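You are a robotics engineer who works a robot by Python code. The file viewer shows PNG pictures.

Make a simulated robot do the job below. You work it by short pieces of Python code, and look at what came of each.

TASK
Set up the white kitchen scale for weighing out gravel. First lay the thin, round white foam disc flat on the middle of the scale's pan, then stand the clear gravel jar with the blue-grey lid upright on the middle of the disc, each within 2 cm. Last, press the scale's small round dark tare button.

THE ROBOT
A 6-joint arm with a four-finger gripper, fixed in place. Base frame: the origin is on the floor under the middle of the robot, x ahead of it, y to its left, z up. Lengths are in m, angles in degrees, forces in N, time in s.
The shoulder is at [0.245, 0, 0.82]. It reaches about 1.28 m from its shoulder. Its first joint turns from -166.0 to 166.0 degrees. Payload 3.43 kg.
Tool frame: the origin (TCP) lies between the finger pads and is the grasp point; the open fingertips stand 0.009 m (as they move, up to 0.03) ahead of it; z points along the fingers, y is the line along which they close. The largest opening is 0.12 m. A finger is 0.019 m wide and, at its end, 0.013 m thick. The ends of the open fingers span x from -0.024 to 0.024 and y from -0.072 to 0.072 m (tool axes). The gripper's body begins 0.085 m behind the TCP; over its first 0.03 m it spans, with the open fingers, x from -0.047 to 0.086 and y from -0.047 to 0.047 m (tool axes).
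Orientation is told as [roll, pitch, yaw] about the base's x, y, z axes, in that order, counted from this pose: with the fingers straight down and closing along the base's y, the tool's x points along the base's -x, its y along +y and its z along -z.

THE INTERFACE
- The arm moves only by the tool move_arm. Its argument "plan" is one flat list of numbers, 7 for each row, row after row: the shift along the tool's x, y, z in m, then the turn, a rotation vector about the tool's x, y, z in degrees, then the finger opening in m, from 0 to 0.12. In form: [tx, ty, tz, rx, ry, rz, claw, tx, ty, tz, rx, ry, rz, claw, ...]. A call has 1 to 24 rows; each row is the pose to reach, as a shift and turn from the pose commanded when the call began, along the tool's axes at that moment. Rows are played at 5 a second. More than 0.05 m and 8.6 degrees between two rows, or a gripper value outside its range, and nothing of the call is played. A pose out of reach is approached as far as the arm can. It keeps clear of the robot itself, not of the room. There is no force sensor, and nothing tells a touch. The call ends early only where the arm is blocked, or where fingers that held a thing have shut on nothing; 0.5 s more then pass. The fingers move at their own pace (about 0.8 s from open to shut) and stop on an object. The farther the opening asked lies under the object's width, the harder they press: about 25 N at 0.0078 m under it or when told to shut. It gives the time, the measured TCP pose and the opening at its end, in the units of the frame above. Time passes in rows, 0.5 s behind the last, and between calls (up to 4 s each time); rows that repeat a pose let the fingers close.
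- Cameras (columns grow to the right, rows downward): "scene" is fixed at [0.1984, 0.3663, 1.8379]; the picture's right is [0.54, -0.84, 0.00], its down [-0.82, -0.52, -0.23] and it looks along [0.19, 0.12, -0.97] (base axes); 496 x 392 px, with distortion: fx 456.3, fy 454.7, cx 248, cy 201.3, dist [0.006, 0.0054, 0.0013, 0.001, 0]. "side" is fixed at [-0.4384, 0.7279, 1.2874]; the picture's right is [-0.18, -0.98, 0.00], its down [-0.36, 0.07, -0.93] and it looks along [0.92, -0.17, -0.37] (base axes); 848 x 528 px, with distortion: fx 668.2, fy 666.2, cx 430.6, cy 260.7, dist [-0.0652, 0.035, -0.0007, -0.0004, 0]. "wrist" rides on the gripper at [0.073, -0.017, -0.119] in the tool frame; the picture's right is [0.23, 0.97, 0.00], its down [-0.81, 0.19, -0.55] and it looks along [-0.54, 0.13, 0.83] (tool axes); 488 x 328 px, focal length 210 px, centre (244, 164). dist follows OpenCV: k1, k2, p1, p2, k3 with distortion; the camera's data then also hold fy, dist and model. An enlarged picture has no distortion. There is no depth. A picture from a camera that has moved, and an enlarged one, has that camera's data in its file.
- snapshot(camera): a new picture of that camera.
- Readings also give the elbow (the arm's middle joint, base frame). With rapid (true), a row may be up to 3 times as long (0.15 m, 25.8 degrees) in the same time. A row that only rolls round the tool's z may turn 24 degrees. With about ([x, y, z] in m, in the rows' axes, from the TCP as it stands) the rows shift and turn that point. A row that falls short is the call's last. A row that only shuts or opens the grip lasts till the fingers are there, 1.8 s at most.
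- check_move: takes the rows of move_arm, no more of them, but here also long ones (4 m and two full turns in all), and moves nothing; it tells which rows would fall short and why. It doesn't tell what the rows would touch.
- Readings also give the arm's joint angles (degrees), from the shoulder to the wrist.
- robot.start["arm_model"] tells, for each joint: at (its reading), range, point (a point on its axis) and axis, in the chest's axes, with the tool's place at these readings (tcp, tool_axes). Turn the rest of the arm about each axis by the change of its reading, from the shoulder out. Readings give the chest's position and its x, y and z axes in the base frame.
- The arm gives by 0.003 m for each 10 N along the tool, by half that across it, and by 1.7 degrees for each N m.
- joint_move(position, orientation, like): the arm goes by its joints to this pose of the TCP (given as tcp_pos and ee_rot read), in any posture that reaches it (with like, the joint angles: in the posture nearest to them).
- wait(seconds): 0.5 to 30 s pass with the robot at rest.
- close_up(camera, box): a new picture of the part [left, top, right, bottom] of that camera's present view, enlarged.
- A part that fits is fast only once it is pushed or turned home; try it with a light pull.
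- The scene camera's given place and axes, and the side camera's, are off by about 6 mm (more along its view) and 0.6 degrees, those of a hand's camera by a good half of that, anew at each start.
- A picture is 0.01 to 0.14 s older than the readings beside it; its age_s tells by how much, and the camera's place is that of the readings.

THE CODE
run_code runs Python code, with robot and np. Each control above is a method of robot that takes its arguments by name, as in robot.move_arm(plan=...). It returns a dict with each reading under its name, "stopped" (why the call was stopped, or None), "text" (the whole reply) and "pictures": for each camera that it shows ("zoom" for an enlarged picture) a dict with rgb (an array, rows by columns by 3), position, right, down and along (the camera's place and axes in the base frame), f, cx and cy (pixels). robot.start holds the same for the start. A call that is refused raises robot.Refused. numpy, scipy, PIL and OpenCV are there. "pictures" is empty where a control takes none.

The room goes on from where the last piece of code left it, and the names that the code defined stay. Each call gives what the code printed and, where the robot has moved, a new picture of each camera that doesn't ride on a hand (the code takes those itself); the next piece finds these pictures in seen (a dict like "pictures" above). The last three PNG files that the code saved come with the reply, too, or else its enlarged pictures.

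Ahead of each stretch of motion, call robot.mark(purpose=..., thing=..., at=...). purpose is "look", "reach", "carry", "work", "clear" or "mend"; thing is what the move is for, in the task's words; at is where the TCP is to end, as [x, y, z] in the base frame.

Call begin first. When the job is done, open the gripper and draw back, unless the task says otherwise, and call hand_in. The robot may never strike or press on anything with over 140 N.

Request:
begin()

```text
The code runs in /workdir/runs/start0.
time_s: 0.0
tcp_pos: [0.4803, 0.1723, 1.1255]
ee_rot: [0.0, 0.0, 0.0]
width: 0.1197
joint angles: [-38.3, -29.8, 0.0, 73.9, -0.4, 89.3, 38.3]
elbow: [0.0504, -0.1538, 1.252]
chest position: [0.257, -0.0004, 0.8164]
chest axes: [[0.9999, -0.0002, -0.0132], [0.0002, 1.0, 0.0], [0.0132, 0.0, 0.9999]]
at 0 s; pictures: scene, side
```

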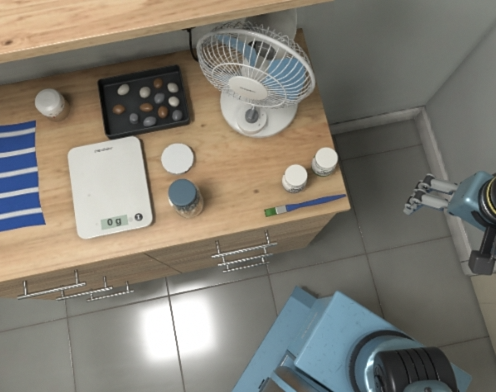

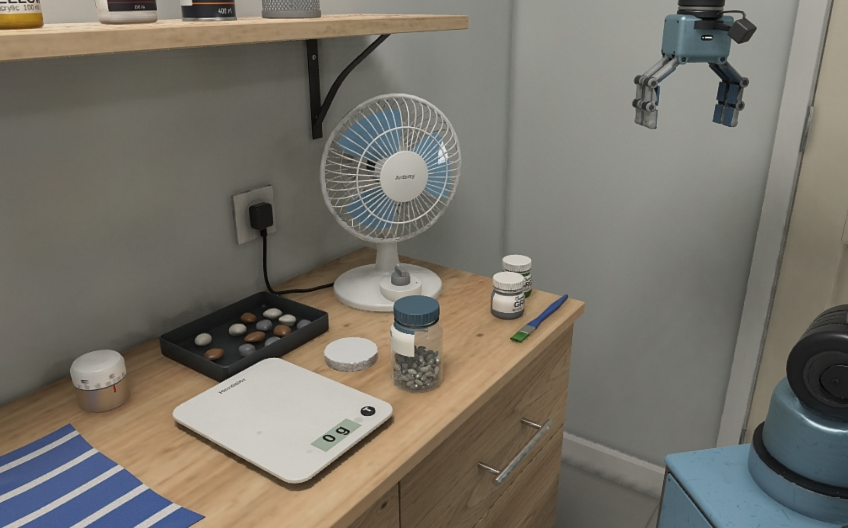

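```python
import cv2
from PIL import Image
print({k:v for k,v in robot.start.items() if k not in('pictures',)})
for k,v in robot.start['pictures'].items(): print(k,{a:b for a,b in v.items() if a!='rgb'})
z1=robot.close_up(camera='scene',box=[55,120,225,250])
z2=robot.close_up(camera='side',box=[160,280,480,500])
for z in (z1,z2):
    print(z['text']); print({a:b for a,b in z['pictures']['zoom'].items() if a!='rgb'}, z['pictures']['zoom']['rgb'].shape)
```

```text
{'stopped': None, 'text': 'time_s: 0.0\ntcp_pos: [0.4803, 0.1723, 1.1255]\nee_rot: [0.0, 0.0, 0.0]\nwidth: 0.1197\njoint angles: [-38.3, -29.8, 0.0, 73.9, -0.4, 89.3, 38.3]\nelbow: [0.0504, -0.1538, 1.252]\nchest position: [0.257, -0.0004, 0.8164]\nchest axes: [[0.9999, -0.0002, -0.0132], [0.0002, 1.0, 0.0], [0.0132, 0.0, 0.9999]]', 'time_s': 0.0, 'tcp_pos': [0.4803, 0.1723, 1.1255], 'ee_rot': [0.0, 0.0, 0.0], 'width': 0.1197, 'joint angles': [-38.3, -29.8, 0.0, 73.9, -0.4, 89.3, 38.3], 'elbow': [0.0504, -0.1538, 1.252], 'chest position': [0.257, -0.0004, 0.8164], 'chest axes': [[0.9999, -0.0002, -0.0132], [0.0002, 1.0, 0.0], [0.0132, 0.0, 0.9999]], 'arm_model': {'at': [-38.25, -29.77, 0.0, 73.88, -0.39, 89.31, 38.26], 'range': [[-164.0, 164.0], [-52.0, 84.0], [0.0, 0.0], [28.0, 167.0], [-164.0, 164.0], [-115.0, 115.0], [-172.0, 172.0]], 'point': [[-0.0087, 0.0, -0.1566], [-0.0109, 0.0, 0.0034], [-0.0708, -0.046, 0.1324], [-0.2108, -0.1532, 0.4333], [0.1209, 0.1096, 0.5603], [0.1994, 0.1715, 0.5614], [0.2011, 0.1717, 0.4964]], 'axis': [[0.0132, 0.0, -0.9999], [0.0, 0.0, 0.0], [0.0, 0.0, 0.0], [0.0, 0.0, 0.0], [0.7852, 0.6192, 0.0104], [-0.619, 0.7853, -0.015], [0.0269, 0.0021, -0.9996]], 'slides': [False, False, False, False, False, False, False], 'tcp': [0.2059, 0.172, 0.3184], 'tool_axes': [[-0.9996, 0.0001,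 -0.0269], [0.0001, 1.0, 0.0021], [0.0269, 0.0021, -0.9996]]}}
scene {'position': array([0.1984, 0.3663, 1.8379]), 'right': array([ 0.5382, -0.8428,  0.    ]), 'down': array([-0.8206, -0.5241, -0.2278]), 'along': array([ 0.192 ,  0.1226, -0.9737]), 'f': 456.3, 'cx': 248.0, 'cy': 201.3, 'fy': 454.7, 'dist': array([0.006 , 0.0054, 0.0013, 0.001 , 0.    ]), 'model': 'radial', 'age_s': 0.046}
wrist {'position': array([0.4085, 0.1538, 1.2457]), 'right': array([-0.231 ,  0.9729,  0.0022]), 'down': array([0.8102, 0.1911, 0.5541]), 'along': array([ 0.5387,  0.1298, -0.8325]), 'f': 210.0, 'cx': 244.0, 'cy': 164.0, 'age_s': 0.021}
side {'position': array([-0.4384,  0.7279,  1.2874]), 'right': array([-0.1815, -0.9834,  0.    ]), 'down': array([-0.3594,  0.0663, -0.9308]), 'along': array([ 0.9154, -0.1689, -0.3655]), 'f': 668.2, 'cx': 430.6, 'cy': 260.7, 'fy': 666.2, 'dist': array([-0.0652,  0.035 , -0.0007, -0.0004,  0.    ]), 'model': 'radial', 'age_s': 0.027}
2.92 times; it has an f, cx and cy of its own
{'position': array([0.1984, 0.3663, 1.8379]), 'right': array([ 0.5382, -0.8428,  0.    ]), 'down': array([-0.8206, -0.5241, -0.2278]), 'along': array([ 0.192 ,  0.1226, -0.9737]), 'f': 1331.3, 'cx': 563.1, 'cy': 241.7, 'age_s': 0.046} (388, 496, 3)
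2.34 times; it has an f, cx and cy of its own
{'position': array([-0.4384,  0.7279,  1.2874]), 'right': array([-0.1815, -0.9834,  0.    ]), 'down': array([-0.3594,  0.0663, -0.9308]), 'along': array([ 0.9154, -0.1689, -0.3655]), 'f': 1564.9, 'cx': 687.7, 'cy': -45.5, 'age_s': 0.027} (527, 848, 3)
at 0 s; pictures: 002_zoom.png, 003_zoom.png
```

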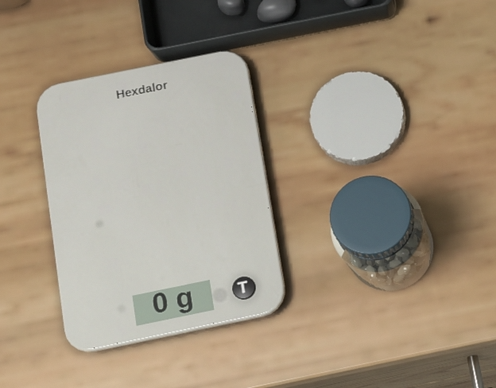

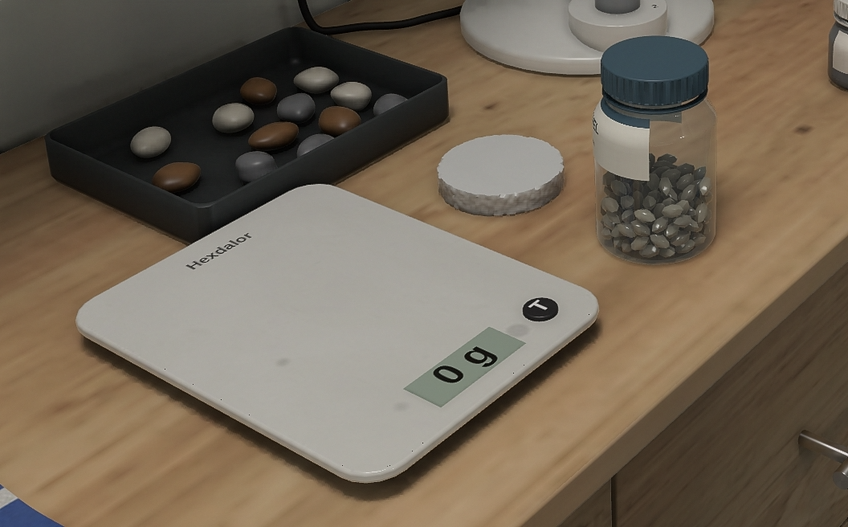

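```python
def ray(c,u,v):
    x=(u-c['cx'])/c['f']; y=(v-c['cy'])/c.get('fy',c['f'])
    if 'dist' in c:
        K=np.array([[c['f'],0,c['cx']],[0,c['fy'],c['cy']],[0,0,1]])
        x,y=cv2.undistortPoints(np.array([[[u,v]]],float),K,np.array(c['dist']))[0,0]
    d=np.array(c['along'])+x*np.array(c['right'])+y*np.array(c['down'])
    return np.array(c['position']),d/np.linalg.norm(d)
def tri(*obs):
    A=np.zeros((3,3));b=np.zeros(3);R=[ray(*o) for o in obs]
    for p,d in R:
        M=np.eye(3)-np.outer(d,d);A+=M;b+=M@p
    X=np.linalg.solve(A,b)
    return X,[float(np.linalg.norm(np.cross(X-p,d))) for p,d in R]
def onz(c,u,v,z):
    p,d=ray(c,u,v);return p+d*(z-p[2])/d[2]
def proj(c,X):
    X=np.atleast_2d(X)-c['position']
    x=X@c['right'];y=X@c['down'];w=X@c['along']
    return np.stack([c['cx']+c['f']*x/w,c['cy']+c.get('fy',c['f'])*y/w],-1)
Z1=z1['pictures']['zoom'];Z2=z2['pictures']['zoom']
for n,a,b in [('button',(244,287),(540,307)),('disc',(356,116),(501,163)),('lid',(371,214),(655,57)),('d1',(133,295),(404,387)),('d2',(210,280),(489,327)),('d3',(213,311),(525,343)),('d4',(136,326),(441,406)),('spot',(99,224),(283,362))]:
    print(n,tri((Z1,*a),(Z2,*b)))
a=robot.close_up(camera='scene',box=[140,135,223,222])['pictures']['zoom']
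b=robot.close_up(camera='side',box=[312,288,462,400])['pictures']['zoom']
Image.fromarray(a['rgb']).save('a.png');Image.fromarray(b['rgb']).save('b.png')
Image.fromarray(robot.start['pictures']['wrist']['rgb']).save('w.png')
Z3,Z4=a,b
```

```text
button (array([0.23420225, 0.67994602, 0.83328877]), [0.00036723078364472357, 0.0003672307836450008])
disc (array([0.39535237, 0.6877869 , 0.8283758 ]), [3.7590454822697805e-05, 3.7590454822725026e-05])
lid (array([0.32199697, 0.60607263, 0.92552148]), [0.0004504190806281951, 0.00045041908062810963])
d1 (array([0.18321763, 0.74861315, 0.83166338]), [0.0004733861036563251, 0.00047338610365647296])
d2 (array([0.22468888, 0.70612159, 0.83108347]), [0.00020249350772404267, 0.0002024935077240748])
d3 (array([0.20629443, 0.6896515 , 0.83228848]), [5.1528635884938196e-05, 5.152863588485255e-05])
d4 (array([0.16510286, 0.73205266, 0.83224413]), [0.0004125159053841613, 0.00041251590538412804])
spot (array([0.21421821, 0.80525785, 0.83088045]), [0.000250908535242887, 0.00025090853524266013])
at 0 s; pictures: a.png, b.png, w.png
```

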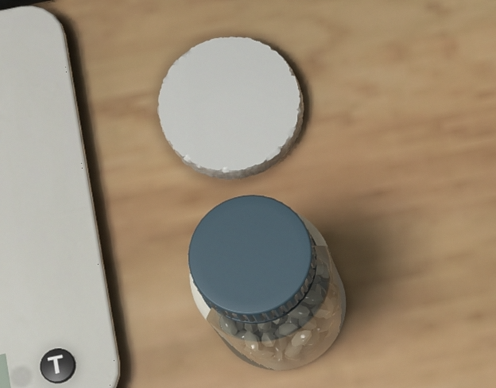

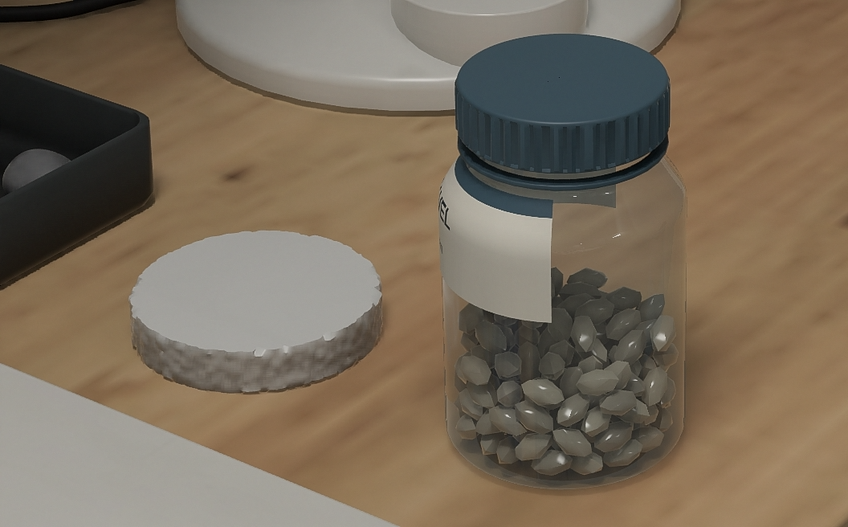

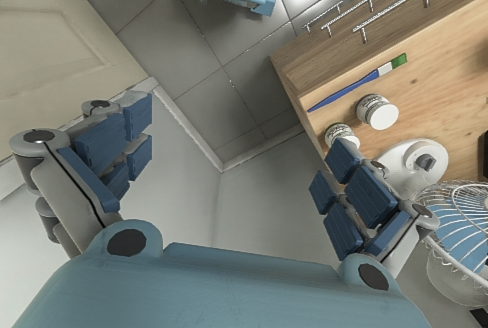

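```python
print('disc',tri((Z3,230,104),(Z4,257,291)))
print('lid',tri((Z3,251,255),(Z4,562,79)))
D=tri((Z3,230,104),(Z4,257,291))[0]; L=tri((Z3,251,255),(Z4,562,79))[0]
dep=lambda c,X:(X-c['position'])@c['along']
print('disc dia',145/Z3['f']*dep(Z3,D),252/Z4['f']*dep(Z4,D))
print('lid dia',123/Z3['f']*dep(Z3,L),215/Z4['f']*dep(Z4,L),'jar',247/Z4['f']*dep(Z4,L-[0,0,.05]))
# bottom of disc
p=onz(Z4,257,351,D[2]);print(p)
for h in(.010,.012,.014,.016):print(h,proj(Z4,p-[0,0,h]))
S=robot.start['pictures']['scene'];SD=robot.start['pictures']['side'];W=robot.start['pictures']['wrist']
print('table corner',tri((S,351,209),(SD,585,301)),tri((S,351,209),(SD,585,301),(W,298,97)))
print('brush',tri((S,346,196),(SD,567,296)),tri((S,346,196),(SD,567,296),(W,308,110)))
print('jar small',tri((S,295,175),(SD,508,279)),tri((S,295,175),(SD,508,279),(W,383,116)))
print('shelf',tri((S,333,0),(SD,468,16)))
for z in (1.3,1.33,1.36):
    print(z,onz(S,333,0,z),onz(S,0,57,z),onz(SD,468,29,z),onz(SD,0,58,z))
print('fan hub',tri((S,247,88),(SD,404,176)))
for u,v in[(37,100),(68,338),(90,350),(272,312),(284,290),(246,68),(228,52),(55,83)]: print(onz(Z1,u,v,.8315))
a=robot.close_up(camera='scene',box=[55,128,175,248])['pictures']['zoom']
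b=robot.close_up(camera='side',box=[165,345,405,495])['pictures']['zoom']
c=robot.close_up(camera='side',box=[290,370,410,460])['pictures']['zoom']
Z5,Z6,Z7=a,b,c
```

```text
disc (array([0.39629315, 0.68770422, 0.82655511]), [1.4180761550154049e-05, 1.4180761550070883e-05])
lid (array([0.32149554, 0.6061782 , 0.92482264]), [0.00014943049163882347, 0.00014943049163894812])
disc dia 0.07604739946843249 0.07599855755106677
lid dia 0.057218616092245655 0.05858478821382158 jar 0.06875366380031608
[0.36060276 0.69029079 0.82655511]
0.01 [[258.37875334 380.91114639]]
0.012 [[258.67563896 386.87025697]]
0.014 [[258.97204829 392.8198075 ]]
0.016 [[259.26798248 398.75982096]]
table corner (array([0.51218214, 0.28769865, 0.815823  ]), [0.0012991018499249154, 0.0012991018499249585]) (array([0.5066415 , 0.28909092, 0.81882248]), [0.0044345643320281266, 0.002377426536383024, 0.004589737289381707])
brush (array([0.53180963, 0.31255413, 0.81841285]), [0.0010780297789012155, 0.0010780297789014792]) (array([0.52523513, 0.31530804, 0.82321374]), [0.005464373592975718, 0.0017822760245560431, 0.00449043294144784])
jar small (array([0.49370379, 0.43213313, 0.87539048]), [0.00047191437002877046, 0.00047191437002875073]) (array([0.48885709, 0.4331541 , 0.87846984]), [0.004016020519617403, 0.0010143609529862762, 0.0034780923698501647])
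shelf (array([0.61925487, 0.4844804 , 1.27009191]), [0.010719763346664626, 0.010719763346664518])
1.3 [0.60219403 0.48826071 1.3       ] [0.2939736  0.81193623 1.3       ] [-0.76722848  0.80687125  1.3       ] [-0.62923809  0.65146313  1.3       ]
1.33 [0.57967345 0.48145866 1.33      ] [0.28864322 0.78708201 1.33      ] [-1.55015344  0.99489803  1.33      ] [-1.08361451  0.4694706   1.33      ]
1.36 [0.55715286 0.47465662 1.36      ] [0.28331285 0.76222778 1.36      ] [-2.33307841  1.18292481  1.36      ] [-1.53799092  0.28747806  1.36      ]
fan hub (array([0.5434315 , 0.58845566, 1.03717683]), [0.0006748985533628567, 0.0006748985533627864])
[0.26905586 0.90841469 0.8315    ]
[0.12978327 0.77094212 0.8315    ]
[0.13144383 0.75118687 0.8315    ]
[0.23003558 0.65136505 0.8315    ]
[0.2490268  0.65354842 0.8315    ]
[0.38057334 0.78392996 0.8315    ]
[0.38386765 0.80406361 0.8315    ]
[0.2881512  0.90508062 0.8315    ]
at 0 s; pictures: 006_zoom.png, 007_zoom.png, 008_zoom.png
```

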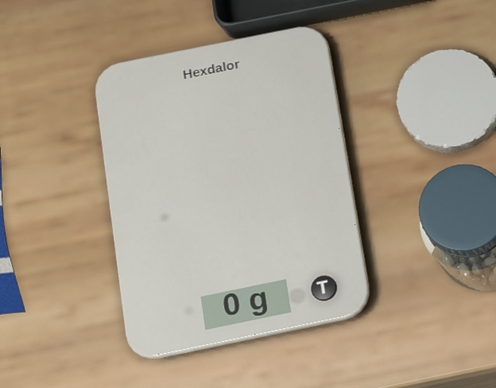

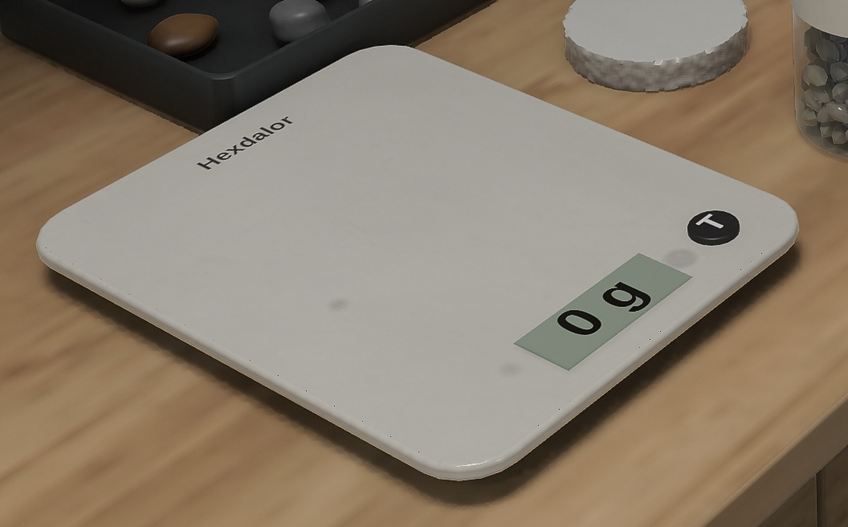

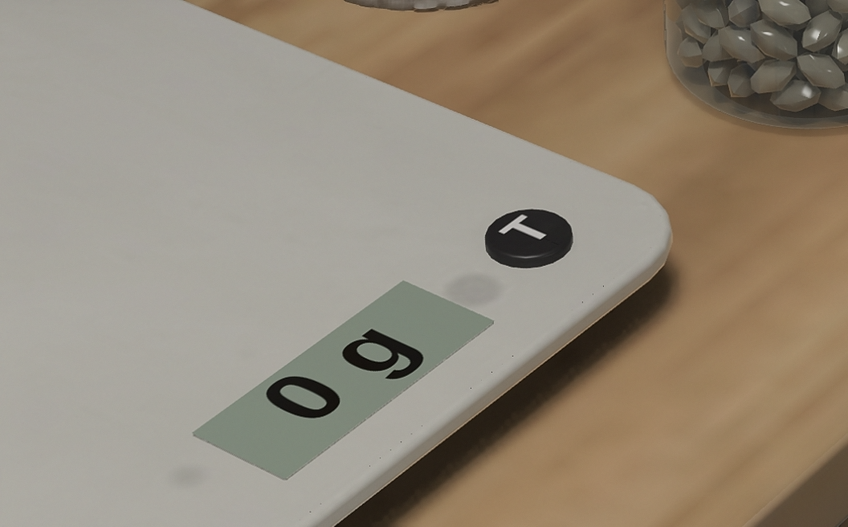

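```python
for u,v in[(197,48),(315,78),(247,90),(250,107),(215,80),(285,100)]: print('fan',onz(S,u,v,1.04))
for u,v in[(221,105),(297,105),(258,137)]: print('fanbase',onz(S,u,v,.825))
for u,v in[(98,82),(179,65),(190,123),(107,136)]: print('tray',onz(S,u,v,.84))
# shelf front top edge as intersection of two view planes
def plane(c,a,b):
    p,d1=ray(c,*a);_,d2=ray(c,*b);n=np.cross(d1,d2);n/=np.linalg.norm(n);return n,n@p
n1,k1=plane(S,(333,0),(0,57))
for uv in[(468,16),(0,37),(468,29),(0,59)]:
    p,d=ray(SD,*uv);print('shelf',p+d*(k1-n1@p)/(n1@d))
a=robot.close_up(camera='side',box=[600,0,800,140])['pictures']['zoom']
b=robot.close_up(camera='scene',box=[386,150,496,280])['pictures']['zoom']
c=robot.close_up(camera='side',box=[0,0,500,200])['pictures']['zoom']
G1,G2=a,b
```

```text
fan [0.56194924 0.71661847 1.04      ]
fan [0.63022916 0.48976681 1.04      ]
fan [0.53894847 0.58610109 1.04      ]
fan [0.51242536 0.5624024  1.04      ]
fan [0.52362281 0.64909809 1.04      ]
fan [0.56020706 0.5142295  1.04      ]
fanbase [0.56399901 0.67670858 0.825     ]
fanbase [0.66204813 0.52301069 0.825     ]
fanbase [0.54254137 0.55811188 0.825     ]
tray [0.45006759 0.95319699 0.84      ]
tray [0.59157331 0.81536032 0.84      ]
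tray [0.48134562 0.70817048 0.84      ]
tray [0.35068205 0.85260606 0.84      ]
shelf [0.65793684 0.46497161 1.26527423]
shelf [0.17782783 0.97126335 1.2631969 ]
shelf [0.68458774 0.45820395 1.24436953]
shelf [0.18789109 0.97891911 1.2452437 ]
at 0 s; pictures: 009_zoom.png, 010_zoom.png, 011_zoom.png
```

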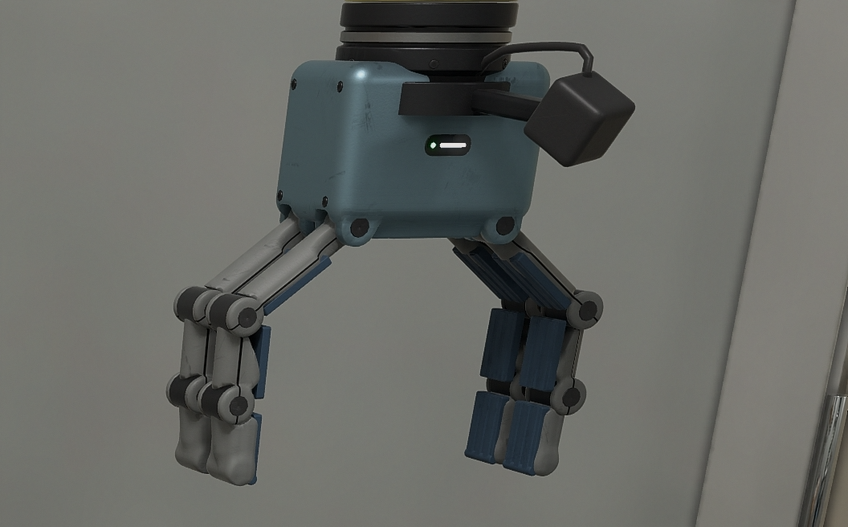

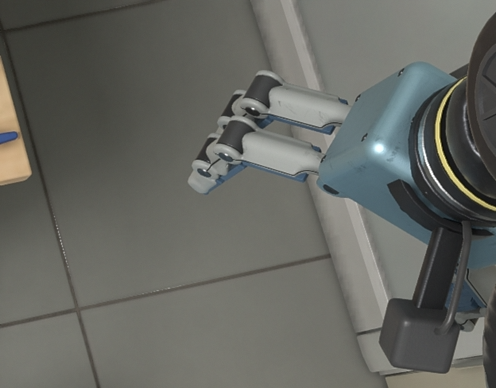

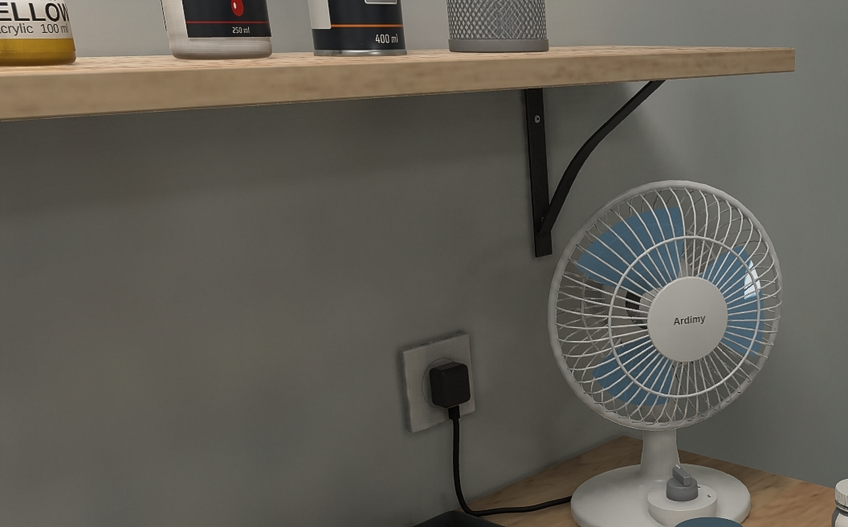

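```python
from scipy.spatial.transform import Rotation as Rot, Slerp
from scipy.interpolate import PchipInterpolator
R0=np.diag([-1.,1,-1])
def Rof(yaw,pitch=0,roll=0): return Rot.from_euler('xyz',[roll,pitch,yaw],degrees=True).as_matrix()@R0
cur={'p':np.array(robot.start['tcp_pos']),'yaw':0.,'pitch':0.,'w':0.12}
def plan(wps,v=0.2,wv=38,ease=True):
    # wps: (x,y,z,yaw,pitch,w); smooth path through them
    P=np.array([[*cur['p'],cur['yaw'],cur['pitch'],cur['w']]]+[list(w) for w in wps],float)
    d=np.diff(P,axis=0)
    T=np.r_[0,np.cumsum(np.maximum.reduce([np.linalg.norm(d[:,:3],axis=1)/v,np.linalg.norm(d[:,3:5],axis=1)/wv,np.full(len(d),.05)]))]
    f=PchipInterpolator(T,P)
    Rc=Rof(cur['yaw'],cur['pitch'])
    for n in range(max(1,int(np.ceil(T[-1]*5))),25):
        s=np.arange(1,n+1)/n
        if ease: s=0.55*s+0.45*(3*s*s-2*s**3)
        Q=f(s*T[-1]);A=np.vstack([P[:1],Q]);dd=np.diff(A,axis=0)
        if np.linalg.norm(dd[:,:3],axis=1).max()<.049 and np.linalg.norm(dd[:,3:5],axis=1).max()<8.4: break
    else: raise Exception('too long')
    rows=[]
    for q in Q:
        rows+=[*(Rc.T@(q[:3]-cur['p'])),*Rot.from_matrix(Rc.T@Rof(q[3],q[4])).as_rotvec(degrees=True),float(np.clip(q[5],0,.12))]
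    return [float(x) for x in rows],Q
def go(wps,**k):
    rows,Q=plan(wps,**k)
    r=robot.move_arm(plan=rows);q=Q[-1]
    cur.update(p=q[:3].copy(),yaw=q[3],pitch=q[4],w=q[5])
    print(len(Q),'rows; stopped',r['stopped'],'|',r['text'])
    return r
def snap(c): return robot.snapshot(camera=c)['pictures'][c]
def zoom(c,b): return robot.close_up(camera=c,box=[int(x) for x in b])['pictures']['zoom']
rows,Q=plan([(0.405,0.55,1.0,80,0,0.1)])
ck=robot.check_move(plan=rows);print(ck['text'])
```

```text
every row is in reach
at 0 s; pictures: scene, side
```

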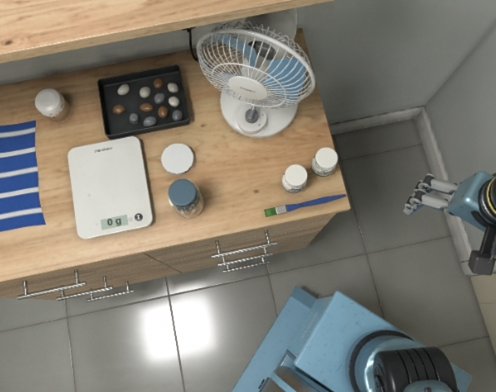

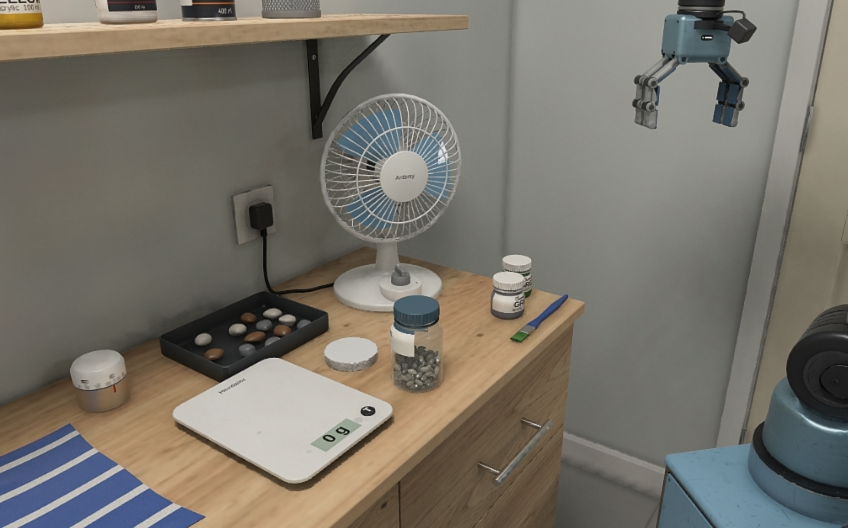

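```python
robot.mark(purpose='reach',thing='white foam disc',at=[0.396,0.688,0.84])
r1=go([(0.408,0.55,0.995,80,0,0.1)])
W1=snap('wrist');print({a:b for a,b in W1.items() if a!='rgb'})
B=np.array([0.2342,0.68,0.8333])
print(proj(W1,[D,L,B]))
Image.fromarray(W1['rgb']).resize((976,656),Image.LANCZOS).save('w.png')
```

```text
12 rows; stopped None | time_s: 3.4
tcp_pos: [0.4073, 0.5484, 0.9964]
ee_rot: [0.0, 0.0, 80.0]
width: 0.1008
joint angles: [-75.2, 3.6, 0.0, 99.4, -0.9, 89.8, -4.8]
elbow: [0.2535, 0.0335, 1.3178]
joints allow a turn about the tool's z of: [170.0, -160.0]
chest position: [0.2566, -0.0004, 0.8164]
chest axes: [[0.9999, -0.0002, -0.0132], [0.0002, 1.0, 0.0], [0.0132, 0.0, 0.9999]]
{'position': array([0.4106, 0.4742, 1.1164]), 'right': array([-0.9984, -0.0567, -0.002 ]), 'down': array([-0.0483,  0.8327,  0.5516]), 'along': array([-0.0297,  0.5508, -0.8341]), 'f': 210.0, 'cx': 244.0, 'cy': 164.0, 'age_s': 0.043}
[[245.60978344 174.85512   ]
 [317.11127346 171.61632973]
 [341.68957253 178.04932852]]
at 3 s; pictures: scene, side, w.png
```

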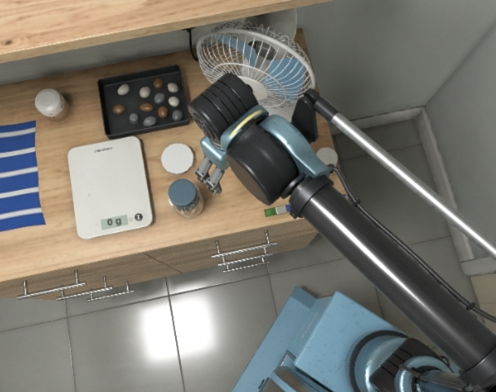

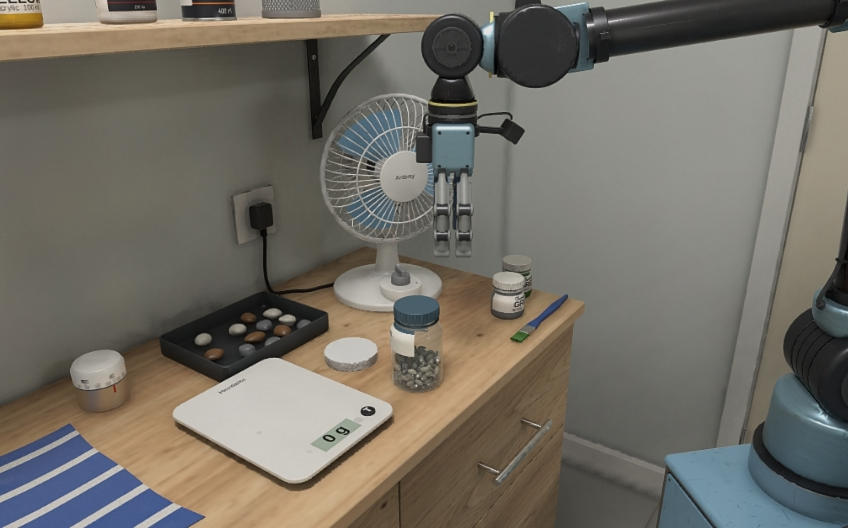

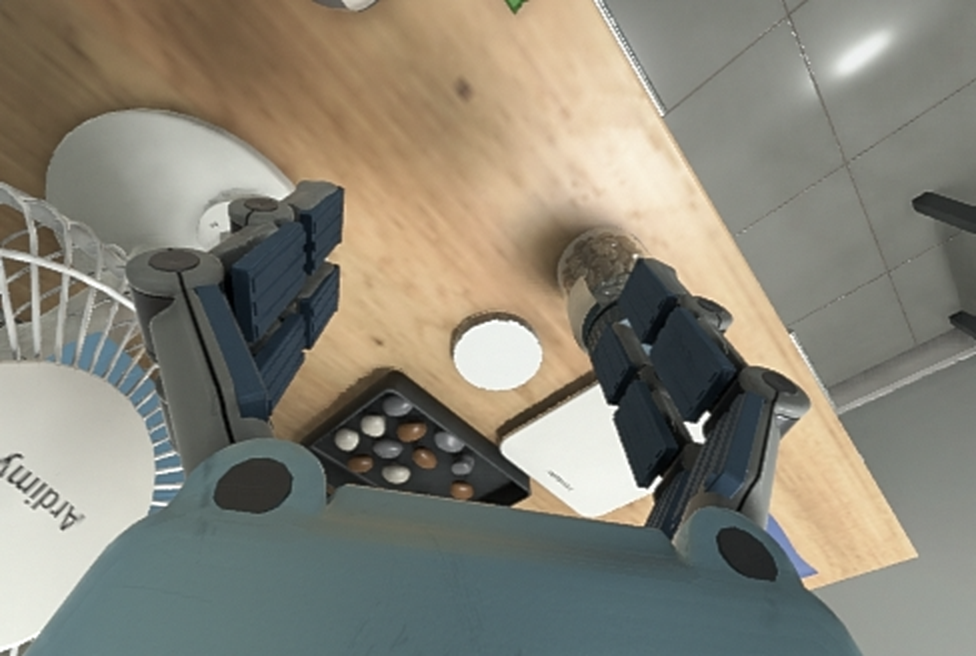

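```python
Wa=zoom('wrist',[150,135,330,256])
Sa=zoom('scene',[85,60,225,180])
Da=zoom('side',[150,270,400,410])
```

```text
at 3 s; pictures: 017_zoom.png, 018_zoom.png, 019_zoom.png
```

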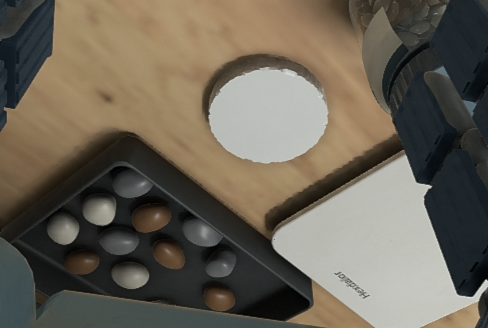

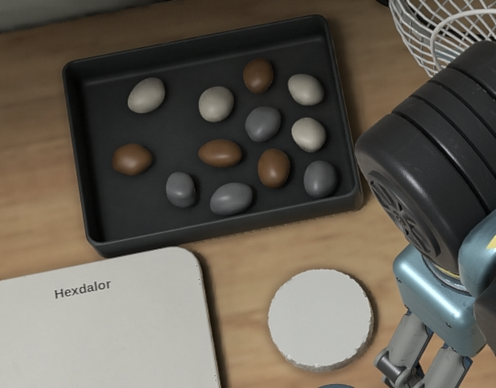

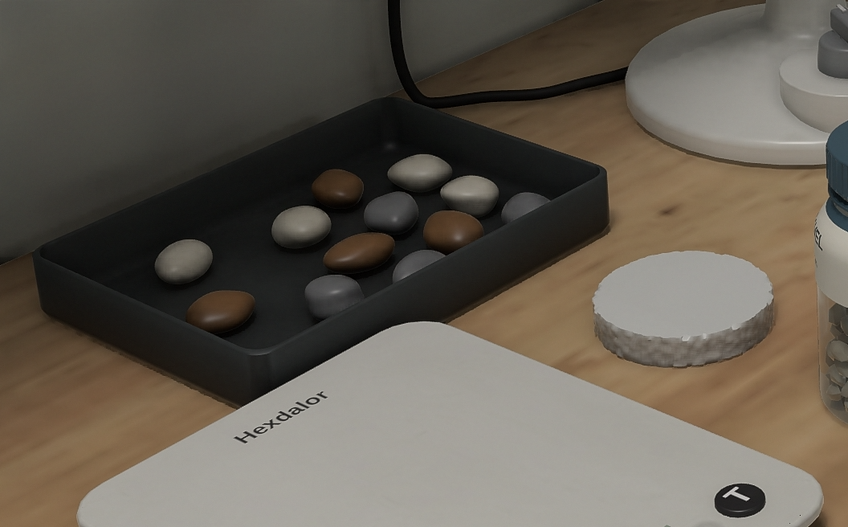

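```python
Db=zoom('side',[350,105,560,270])
Sb=zoom('scene',[165,125,248,205])
Wb=zoom('wrist',[50,70,420,320])
```

```text
at 3 s; pictures: 020_zoom.png, 021_zoom.png, 022_zoom.png
```

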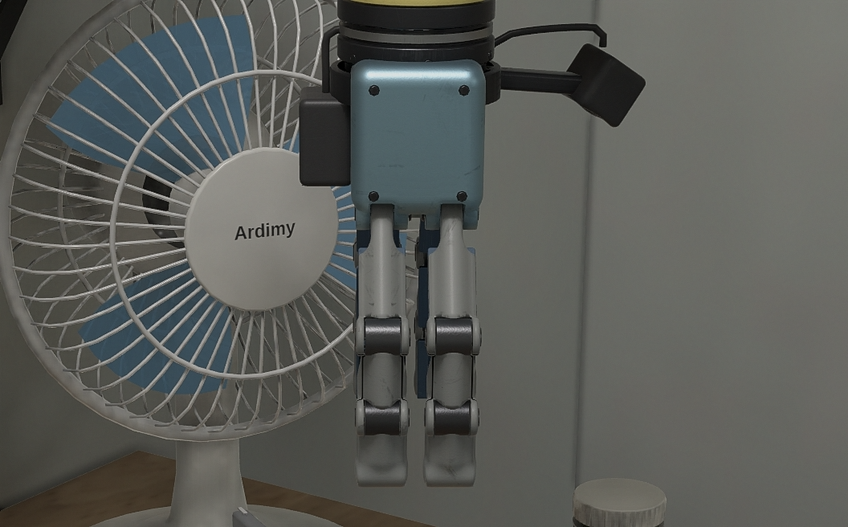

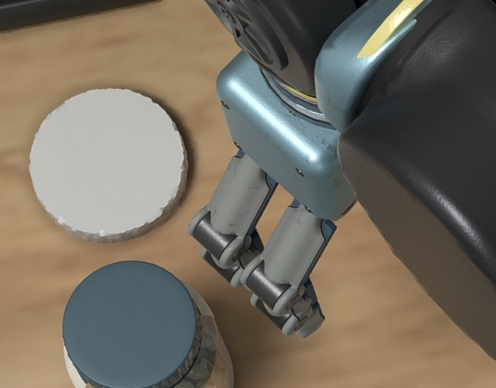

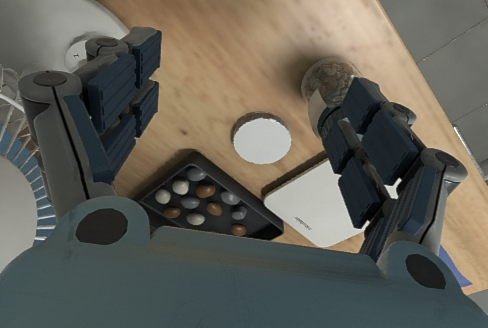

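```python
from scipy.optimize import least_squares
def poseof(r): return np.array(r['tcp_pos']),Rof(r['ee_rot'][2],r['ee_rot'][1],r['ee_rot'][0])
T0=poseof(robot.start);T1=poseof(r1)
def tag(cs,k,T=None):
    for c in cs: c['k']=k;c['T']=T
tag([S,Z1,Z3,Z5,G2],0,T0);tag([SD,Z2,Z4,Z6,Z7,G1],1,T0);tag([W],2,T0)
tag([Sa,Sb],0,T1);tag([Da,Db],1,T1);tag([W1,Wa,Wb],2,T1)
def corr(c,x=None):
    x=(XC if x is None else x)[6*c['k']:6*c['k']+6]
    M=np.stack([c['right'],c['down'],c['along']],1)
    M2=M@Rot.from_rotvec(x[3:]).as_matrix()
    o=dict(c);o.update(position=c['position']+M@x[:3],right=M2[:,0],down=M2[:,1],along=M2[:,2]);return o
WP={'disc':[(Wa,268,115,1.5),(Sa,318,318,1),(Da,684,294,1.5)],
's1':[(Wa,63,228,1),(Sa,306,89,1),(Da,420,173,1.5)],'s2':[(Wa,99,210,1),(Sa,308,134,1),(Da,470,195,1.5)],
's3':[(Wa,82,263,1),(Sa,258,76,1),(Da,338,189,1.5)],'s4':[(Wa,119,240,1),(Sa,263,124,1),(Da,391,213,1.5)],
's5':[(Wa,151,218,1),(Sa,274,168,1),(Da,453,232,1.5)],'s6':[(Wa,169,254,1),(Sa,220,153,1),(Da,359,253,1.5)],
's7':[(Wa,130,275,1),(Sa,216,104,1),(Da,301,227,1.5)],'s8':[(Wa,219,298,1),(Sa,133,159,1),(Da,221,311,1.5)],
'txt':[(Wa,352,286,1.5),(Sa,83,290,1.5),(Da,281,417,2)],'knot':[(Wa,107,97,1.5),(Da,668,211,2)],
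'button':[(Z1,244,287,1),(Z2,540,307,1)],'lid':[(Z3,251,255,1.5),(Z4,562,79,2)],
'd1':[(Z1,133,295,1),(Z2,404,387,1)],'d2':[(Z1,210,280,1),(Z2,489,327,1)],'d3':[(Z1,213,311,1),(Z2,525,343,1)],'d4':[(Z1,136,326,1),(Z2,441,406,1)],'spot':[(Z1,99,224,1),(Z2,283,362,1)],
'corner':[(S,351,209,1.5),(SD,585,301,1.5),(W,298,97,1.5)],'brush':[(S,346,196,1.5),(SD,567,296,1.5),(W,308,110,1.5)],'sj':[(S,295,175,1),(SD,508,279,1),(W,383,116,1)]}
# tool points: (param index, mirror vector, observations)
TP=[(0,(-1,1,1),[(G1,293,85,2),(Db,374,90,2),(G2,401,71,3),(Sb,225,105,3)]),(0,(1,1,1),[(G1,340,86,2),(Db,464,90,2),(G2,360,139,3),(Sb,300,172,3)]),
(1,(-1,1,1),[(G1,280,196,2),(Db,373,196,2)]),(1,(1,1,1),[(G1,325,202,2),(Db,462,196,2)]),
(2,(1,1,1),[(G1,359,227,2),(Wb,426,270,2)]),(2,(1,-1,1),[(G1,504,226,2),(Wb,101,227,2)])]
def BA():
    global XC,PT,TPS
    names=list(WP)
    x0=np.r_[np.zeros(18),[.014,.04,-.125,.014,.04,-.09,.022,.026,-.085],np.concatenate([tri(*[o[:3] for o in WP[n]])[0] for n in names])]
    def nrm(c,u,v):
        d=ray(c,u,v)[1];M=np.stack([c['right'],c['down'],c['along']],1);d=np.linalg.solve(M,d);return d[:2]/d[2],M
    cache={}
    def res(x):
        Rs=[Rot.from_rotvec(x[6*k+3:6*k+6]).as_matrix() for k in range(3)]
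        def e(o,X):
            c,u,v,s=o;key=(id(c),u,v)
            if key not in cache: cache[key]=nrm(c,u,v)
            m,M=cache[key];k=c['k']
            q=Rs[k].T@(M.T@(X-c['position'])-x[6*k:6*k+3]);return (q[:2]/q[2]-m)*c['f']/s
        sg=np.array([.004,.004,.007,.007,.007,.007])
        out=[x[:6]/sg,x[6:12]/sg,x[12:18]/(sg*.55)]
        for i,n in enumerate(names):
            for o in WP[n]: out.append(e(o,x[27+3*i:30+3*i]))
        for j,m,obs in TP:
            for o in obs:
                p,R=o[0]['T'];out.append(e(o,p+R@(x[18+3*j:21+3*j]*m)))
        zs=np.array([x[29+3*names.index(n)] for n in('d1','d2','d3','d4','spot','txt')]);out.append((zs-zs.mean())/.0007)
        return np.concatenate(out)
    s=least_squares(res,x0,x_scale=.001,loss='soft_l1',f_scale=2)
    sd=np.sqrt(np.diag(np.linalg.inv(s.jac.T@s.jac)))
    XC=s.x[:18];TPS=s.x[18:27].reshape(3,3);PT={n:s.x[27+3*i:30+3*i] for i,n in enumerate(names)}
    print('rms',np.sqrt(np.mean(s.fun**2)),np.abs(s.fun).max());print(XC.reshape(3,6).round(4));print(TPS.round(4))
    for i,n in enumerate(names):
        if not(n[0]=='s' and n[1].isdigit()): print(n,PT[n].round(4),sd[27+3*i:30+3*i].round(4))
np.set_printoptions(suppress=True,precision=4)
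BA()
# fingertip from side picture
def ontool(c,u,v,ax,val):
    p,d=ray(corr(c),u,v);P,R=c['T'];p=R.T@(p-P);d=R.T@d;return p+d*(val-p[ax])/d[ax]
print('tip .1',ontool(Db,381,487,1,.060),ontool(Db,450,487,1,.060))
print('tip .12',ontool(G1,240,485,0,.024),'knuckles',ontool(G1,249,317,0,.024),ontool(G1,238,405,0,.024),ontool(G1,587,310,0,.024),ontool(G1,571,398,0,.024))
print('wrist knuckle',ontool(Wb,50,79,0,.024),ontool(Wb,447,160,0,.024),ontool(Wb,107,42,0,.024),ontool(Wb,161,31,1,-.0504),ontool(Wb,354,77,1,.0504))
```

```text
rms 0.39942543949696957 1.4357039563287173
[[-0.0025  0.0011 -0.0001 -0.0001 -0.0057 -0.005 ]
 [-0.0035 -0.0015 -0.003  -0.0018 -0.0014 -0.002 ]
 [ 0.0009  0.0009  0.004  -0.0021  0.0027  0.0022]]
[[ 0.0177  0.0426 -0.1387]
 [ 0.0176  0.0425 -0.0966]
 [ 0.0244  0.0308 -0.0878]]
disc [0.3883 0.6933 0.8304] [0.0012 0.001  0.0032]
txt [0.3125 0.8482 0.8357] [0.0015 0.0014 0.0031]
knot [0.4916 0.6935 0.8171] [0.0015 0.0013 0.0035]
button [0.2275 0.6847 0.8372] [0.0013 0.0008 0.003 ]
lid [0.3153 0.6116 0.9278] [0.0011 0.0007 0.0029]
d1 [0.1763 0.7528 0.8359] [0.0013 0.001  0.003 ]
d2 [0.2176 0.7108 0.8355] [0.0013 0.0009 0.003 ]
d3 [0.1999 0.6944 0.8361] [0.0013 0.0009 0.003 ]
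d4 [0.1585 0.7363 0.8362] [0.0013 0.0009 0.003 ]
spot [0.2065 0.8092 0.8356] [0.0014 0.0011 0.0031]
corner [0.5066 0.2942 0.818 ] [0.0028 0.002  0.0043]
brush [0.525  0.3204 0.822 ] [0.0027 0.0019 0.0043]
sj [0.4889 0.4379 0.8769] [0.0018 0.0013 0.0033]
tip .1 [-0.0139  0.06    0.0204] [0.0143 0.06   0.0204]
tip .12 [0.024  0.0671 0.0108] knuckles [ 0.024   0.0721 -0.0546] [ 0.024   0.0722 -0.0208] [ 0.024  -0.0738 -0.0546] [ 0.024  -0.0734 -0.0199]
wrist knuckle [ 0.024  -0.0644 -0.0441] [ 0.024   0.0633 -0.0459] [ 0.024  -0.0637 -0.0091] [ 0.024  -0.0504  0.0178] [0.0228 0.0504 0.0185]
at 3 s; pictures: none, as the robot has not moved
```

```python
def tipz(w): return 0.009+np.sqrt(.0537**2-(.0422-(.1197-w)/2)**2)-.0332
def box(x,y,z,st=.005):
    g=[np.linspace(a,b,max(2,int(abs(b-a)/st)+1)) for a,b in(x,y,z)];return np.stack(np.meshgrid(*g),-1).reshape(-1,3)
def cloud(q):
    w=q[5];t=tipz(w);h=w/2;R=Rof(q[3],q[4]);p=np.array(q[:3])
    f=np.vstack([box((-.025,.025),(h,h+.014),(t-.022,t)),box((-.026,.026),(h,h+.023),(t-.075,t-.022))])
    parts={'fing':np.vstack([f,f*[1,-1,1]]),'body':np.vstack([box((-.028,.028),(-.046,.046),(-.15,-.08)),box((-.05,-.028),(-.025,.025),(-.135,-.09))]),'cam':box((.03,.10),(-.04,.005),(-.155,-.11))}
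    parts={k:v@R.T+p for k,v in parts.items()}
    wc=p-R[:,2]*.243;u=np.r_[wc[:2]-[.245,0],0];u/=np.linalg.norm(u);s=np.array([u[1],-u[0],0]);a=np.linspace(0,6.28,24)
    cyl=lambda c,r,l,m:np.vstack([c+k*s+r*(np.outer(np.cos(a),u)+np.outer(np.sin(a),[0,0,1])) for k in np.linspace(l,m,7)])
    parts['wrist']=np.vstack([cyl(wc,.042,-.045,.045),cyl(wc-u*.105+[0,0,.035],.055,-.05,.05),cyl(wc-u*.085+[0,0,.07],.02,.04,.105)])
    return parts
JAR=[.3153,.6116,.93]
def dcyl(P,c,r,z1):
    a=np.linalg.norm(P[:,:2]-c[:2],axis=1)-r;b=P[:,2]-z1
    return np.hypot(np.maximum(a,0),np.maximum(b,0))+np.minimum(np.maximum(a,b),0)
def clear(Q,jar=True):
    for q in Q:
        C=cloud(q);P=np.vstack(list(C.values()))
        sh=np.hypot(np.maximum(.794-P[:,:2]@[.7256,.688],0),np.maximum(1.243-P[:,2],0)).min()
        ax=np.array([.957,.29,0]);rel=P-[.536,.593,1.04];al=rel@ax;rad=np.linalg.norm(rel-np.outer(al,ax),axis=1)
        fan=np.hypot(np.maximum(-al,0),np.maximum(rad-.12,0)).min()
        print(np.round(q,3),'shelf %.3f fan %.3f'%(sh,fan),{k:round(float(dcyl(v,np.array(JAR),.035,JAR[2]).min()),3) for k,v in C.items() if k!='wrist'} if jar else '')
wps=[(0.42,0.625,0.96,80,0,0.1),(0.408,0.68,0.925,82,0,0.1),(0.3885,0.6935,0.872,86,0,0.1)]
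rows,Q=plan(wps,v=.13);clear(Q)
clear([(0.3885,0.6935,0.846,86,0,0.1)])
```

```text
[ 0.413  0.567  0.988 80.     0.     0.1  ] shelf 0.047 fan 0.048 {'fing': 0.04, 'body': 0.14, 'cam': 0.186}
[ 0.418  0.59   0.978 80.     0.     0.1  ] shelf 0.030 fan 0.037 {'fing': 0.03, 'body': 0.13, 'cam': 0.173}
[ 0.42   0.615  0.965 80.     0.     0.1  ] shelf 0.018 fan 0.028 {'fing': 0.017, 'body': 0.117, 'cam': 0.158}
[ 0.418  0.644  0.95  80.267  0.     0.1  ] shelf 0.014 fan 0.021 {'fing': 0.006, 'body': 0.102, 'cam': 0.142}
[ 0.412  0.672  0.934 81.382  0.     0.1  ] shelf 0.025 fan 0.019 {'fing': 0.017, 'body': 0.088, 'cam': 0.123}
[ 0.404  0.685  0.914 82.753  0.     0.1  ] shelf 0.028 fan 0.029 {'fing': 0.023, 'body': 0.071, 'cam': 0.102}
[ 0.396  0.692  0.891 84.478  0.     0.1  ] shelf 0.039 fan 0.044 {'fing': 0.027, 'body': 0.051, 'cam': 0.078}
[ 0.388  0.694  0.872 86.     0.     0.1  ] shelf 0.055 fan 0.055 {'fing': 0.026, 'body': 0.035, 'cam': 0.059}
[ 0.388  0.694  0.846 86.     0.     0.1  ] shelf 0.076 fan 0.051 {'fing': 0.026, 'body': 0.028, 'cam': 0.038}
at 3 s; pictures: none, as the robot has not moved
```

```python
wps=[(0.407,0.64,0.978,82,-12,0.1),(0.398,0.692,0.94,84,-10,0.1),(0.3885,0.6935,0.872,86,0,0.1)]
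rows,Q=plan(wps,v=.13);clear(Q)
```

```text
[ 0.408  0.568  0.994 80.307 -3.68   0.1  ] shelf 0.061 fan 0.053 {'fing': 0.046, 'body': 0.146, 'cam': 0.189}
[ 0.408  0.592  0.991 80.775 -7.781  0.1  ] shelf 0.059 fan 0.046 {'fing': 0.039, 'body': 0.14, 'cam': 0.179}
[  0.407   0.618   0.985  81.4   -11.007   0.1  ] shelf 0.052 fan 0.039 {'fing': 0.032, 'body': 0.129, 'cam': 0.166}
[  0.407   0.645   0.976  82.154 -11.979   0.1  ] shelf 0.040 fan 0.032 {'fing': 0.023, 'body': 0.119, 'cam': 0.151}
[  0.403   0.676   0.96   83.09  -11.276   0.1  ] shelf 0.028 fan 0.028 {'fing': 0.022, 'body': 0.104, 'cam': 0.129}
[ 0.398  0.692  0.939 84.032 -9.943  0.1  ] shelf 0.034 fan 0.031 {'fing': 0.029, 'body': 0.085, 'cam': 0.108}
[ 0.394  0.693  0.916 84.839 -7.208  0.1  ] shelf 0.050 fan 0.039 {'fing': 0.025, 'body': 0.065, 'cam': 0.09}
[ 0.391  0.693  0.892 85.508 -3.39   0.1  ] shelf 0.049 fan 0.048 {'fing': 0.024, 'body': 0.047, 'cam': 0.073}
[ 0.388  0.694  0.872 86.    -0.     0.1  ] shelf 0.055 fan 0.055 {'fing': 0.026, 'body': 0.035, 'cam': 0.059}
at 3 s; pictures: none, as the robot has not moved
```

```python
robot.mark(purpose='reach',thing='white foam disc',at=[0.3885,0.6935,0.846])
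r2=go(wps,v=.13);T2=poseof(r2)
W2=snap('wrist');Dc=zoom('side',[290,290,430,385]);tag([W2],2,T2);tag([Dc],1,T2)
Image.fromarray(W2['rgb']).resize((976,656),Image.LANCZOS).save('w.png');Image.fromarray(Dc['rgb']).save('b.png')
print(proj(corr(W2),[PT['disc'],PT['knot'],PT['txt']]))
```

```text
9 rows; stopped None | time_s: 5.6
tcp_pos: [0.3857, 0.6951, 0.8729]
ee_rot: [-0.1, -0.2, 86.1]
width: 0.1008
joint angles: [-79.7, 22.7, 0.0, 110.9, -0.9, 89.7, -6.5]
elbow: [0.2823, 0.1876, 1.279]
joints allow a turn about the tool's z of: [180.0, -160.0]
chest position: [0.2567, -0.0003, 0.8164]
chest axes: [[0.9999, -0.0001, -0.0133], [0.0001, 1.0, -0.0002], [0.0133, 0.0002, 0.9999]]
[[240.5354 127.4502]
 [116.829  101.9665]
 [281.7524 253.3949]]
at 6 s; pictures: scene, side, w.png, b.png
```

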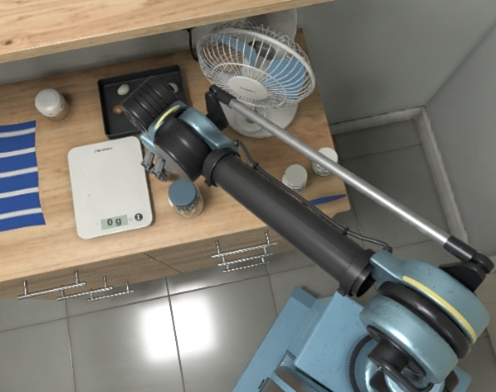

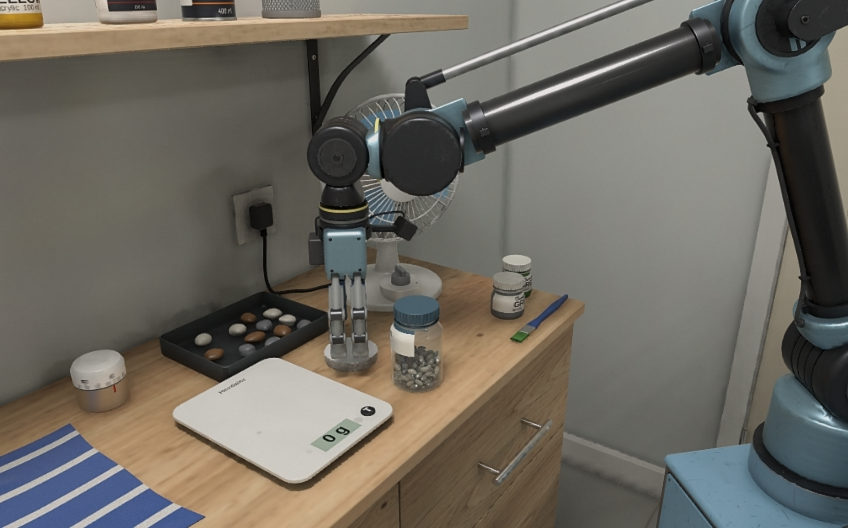

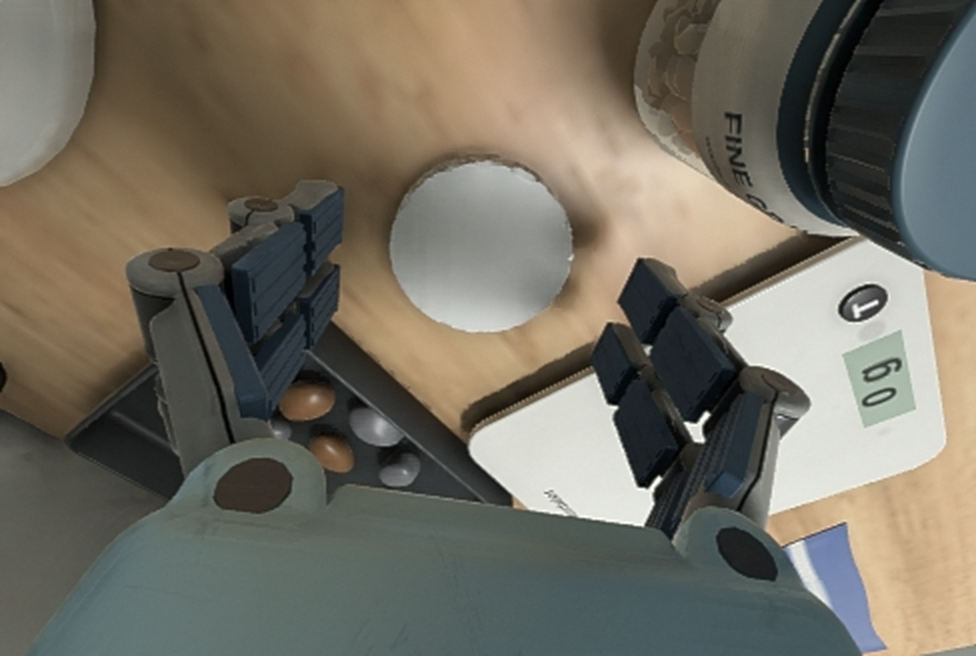

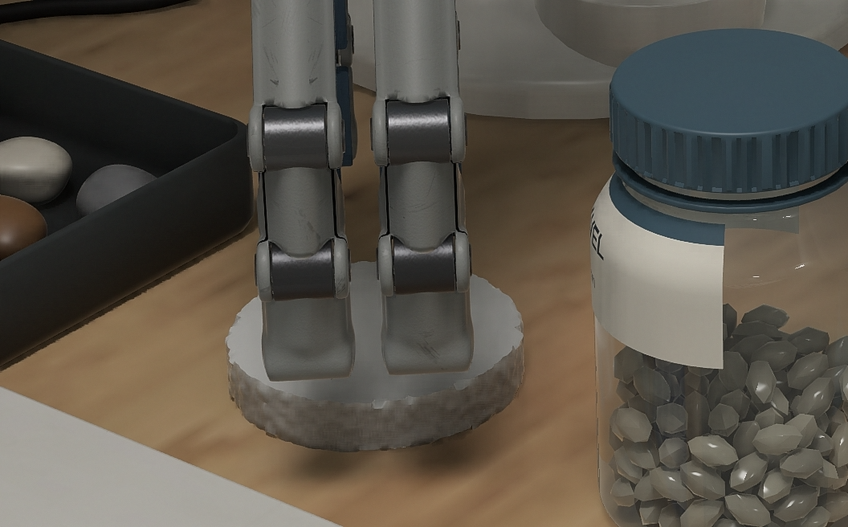

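```python
Wc=zoom('wrist',[165,70,320,174]);Wd=zoom('wrist',[340,120,488,220]);Dd=zoom('side',[280,200,420,290]);tag([Wc,Wd],2,T2);tag([Dd],1,T2)
def draw(c,circles=(),pts=(),name='a.png',s=2):
    im=cv2.resize(np.ascontiguousarray(c['rgb']),None,fx=s,fy=s,interpolation=cv2.INTER_CUBIC);a=np.linspace(0,2*np.pi,40)
    for C,r in circles:
        for u,v in proj(corr(c),np.array(C)+r*np.c_[np.cos(a),np.sin(a),0*a]): cv2.circle(im,(int(round(u*s)),int(round(v*s))),1,(255,0,0),-1)
    for X in pts:
        u,v=proj(corr(c),X)[0];cv2.circle(im,(int(round(u*s)),int(round(v*s))),3,(255,0,0),-1)
    Image.fromarray(im).save(name)
draw(Wc,[(PT['disc'],.038)],name='a.png');draw(Wd,[],[PT[n] for n in('button','d1','d2','d3','d4')],name='b.png');Image.fromarray(Dd['rgb']).save('c.png')
print(ontool(Dc,308,380,1,.060),ontool(Dc,428,372,1,.060))
```

```text
[-0.0133  0.06    0.0195] [0.0149 0.06   0.019 ]
at 6 s; pictures: a.png, b.png, c.png
```

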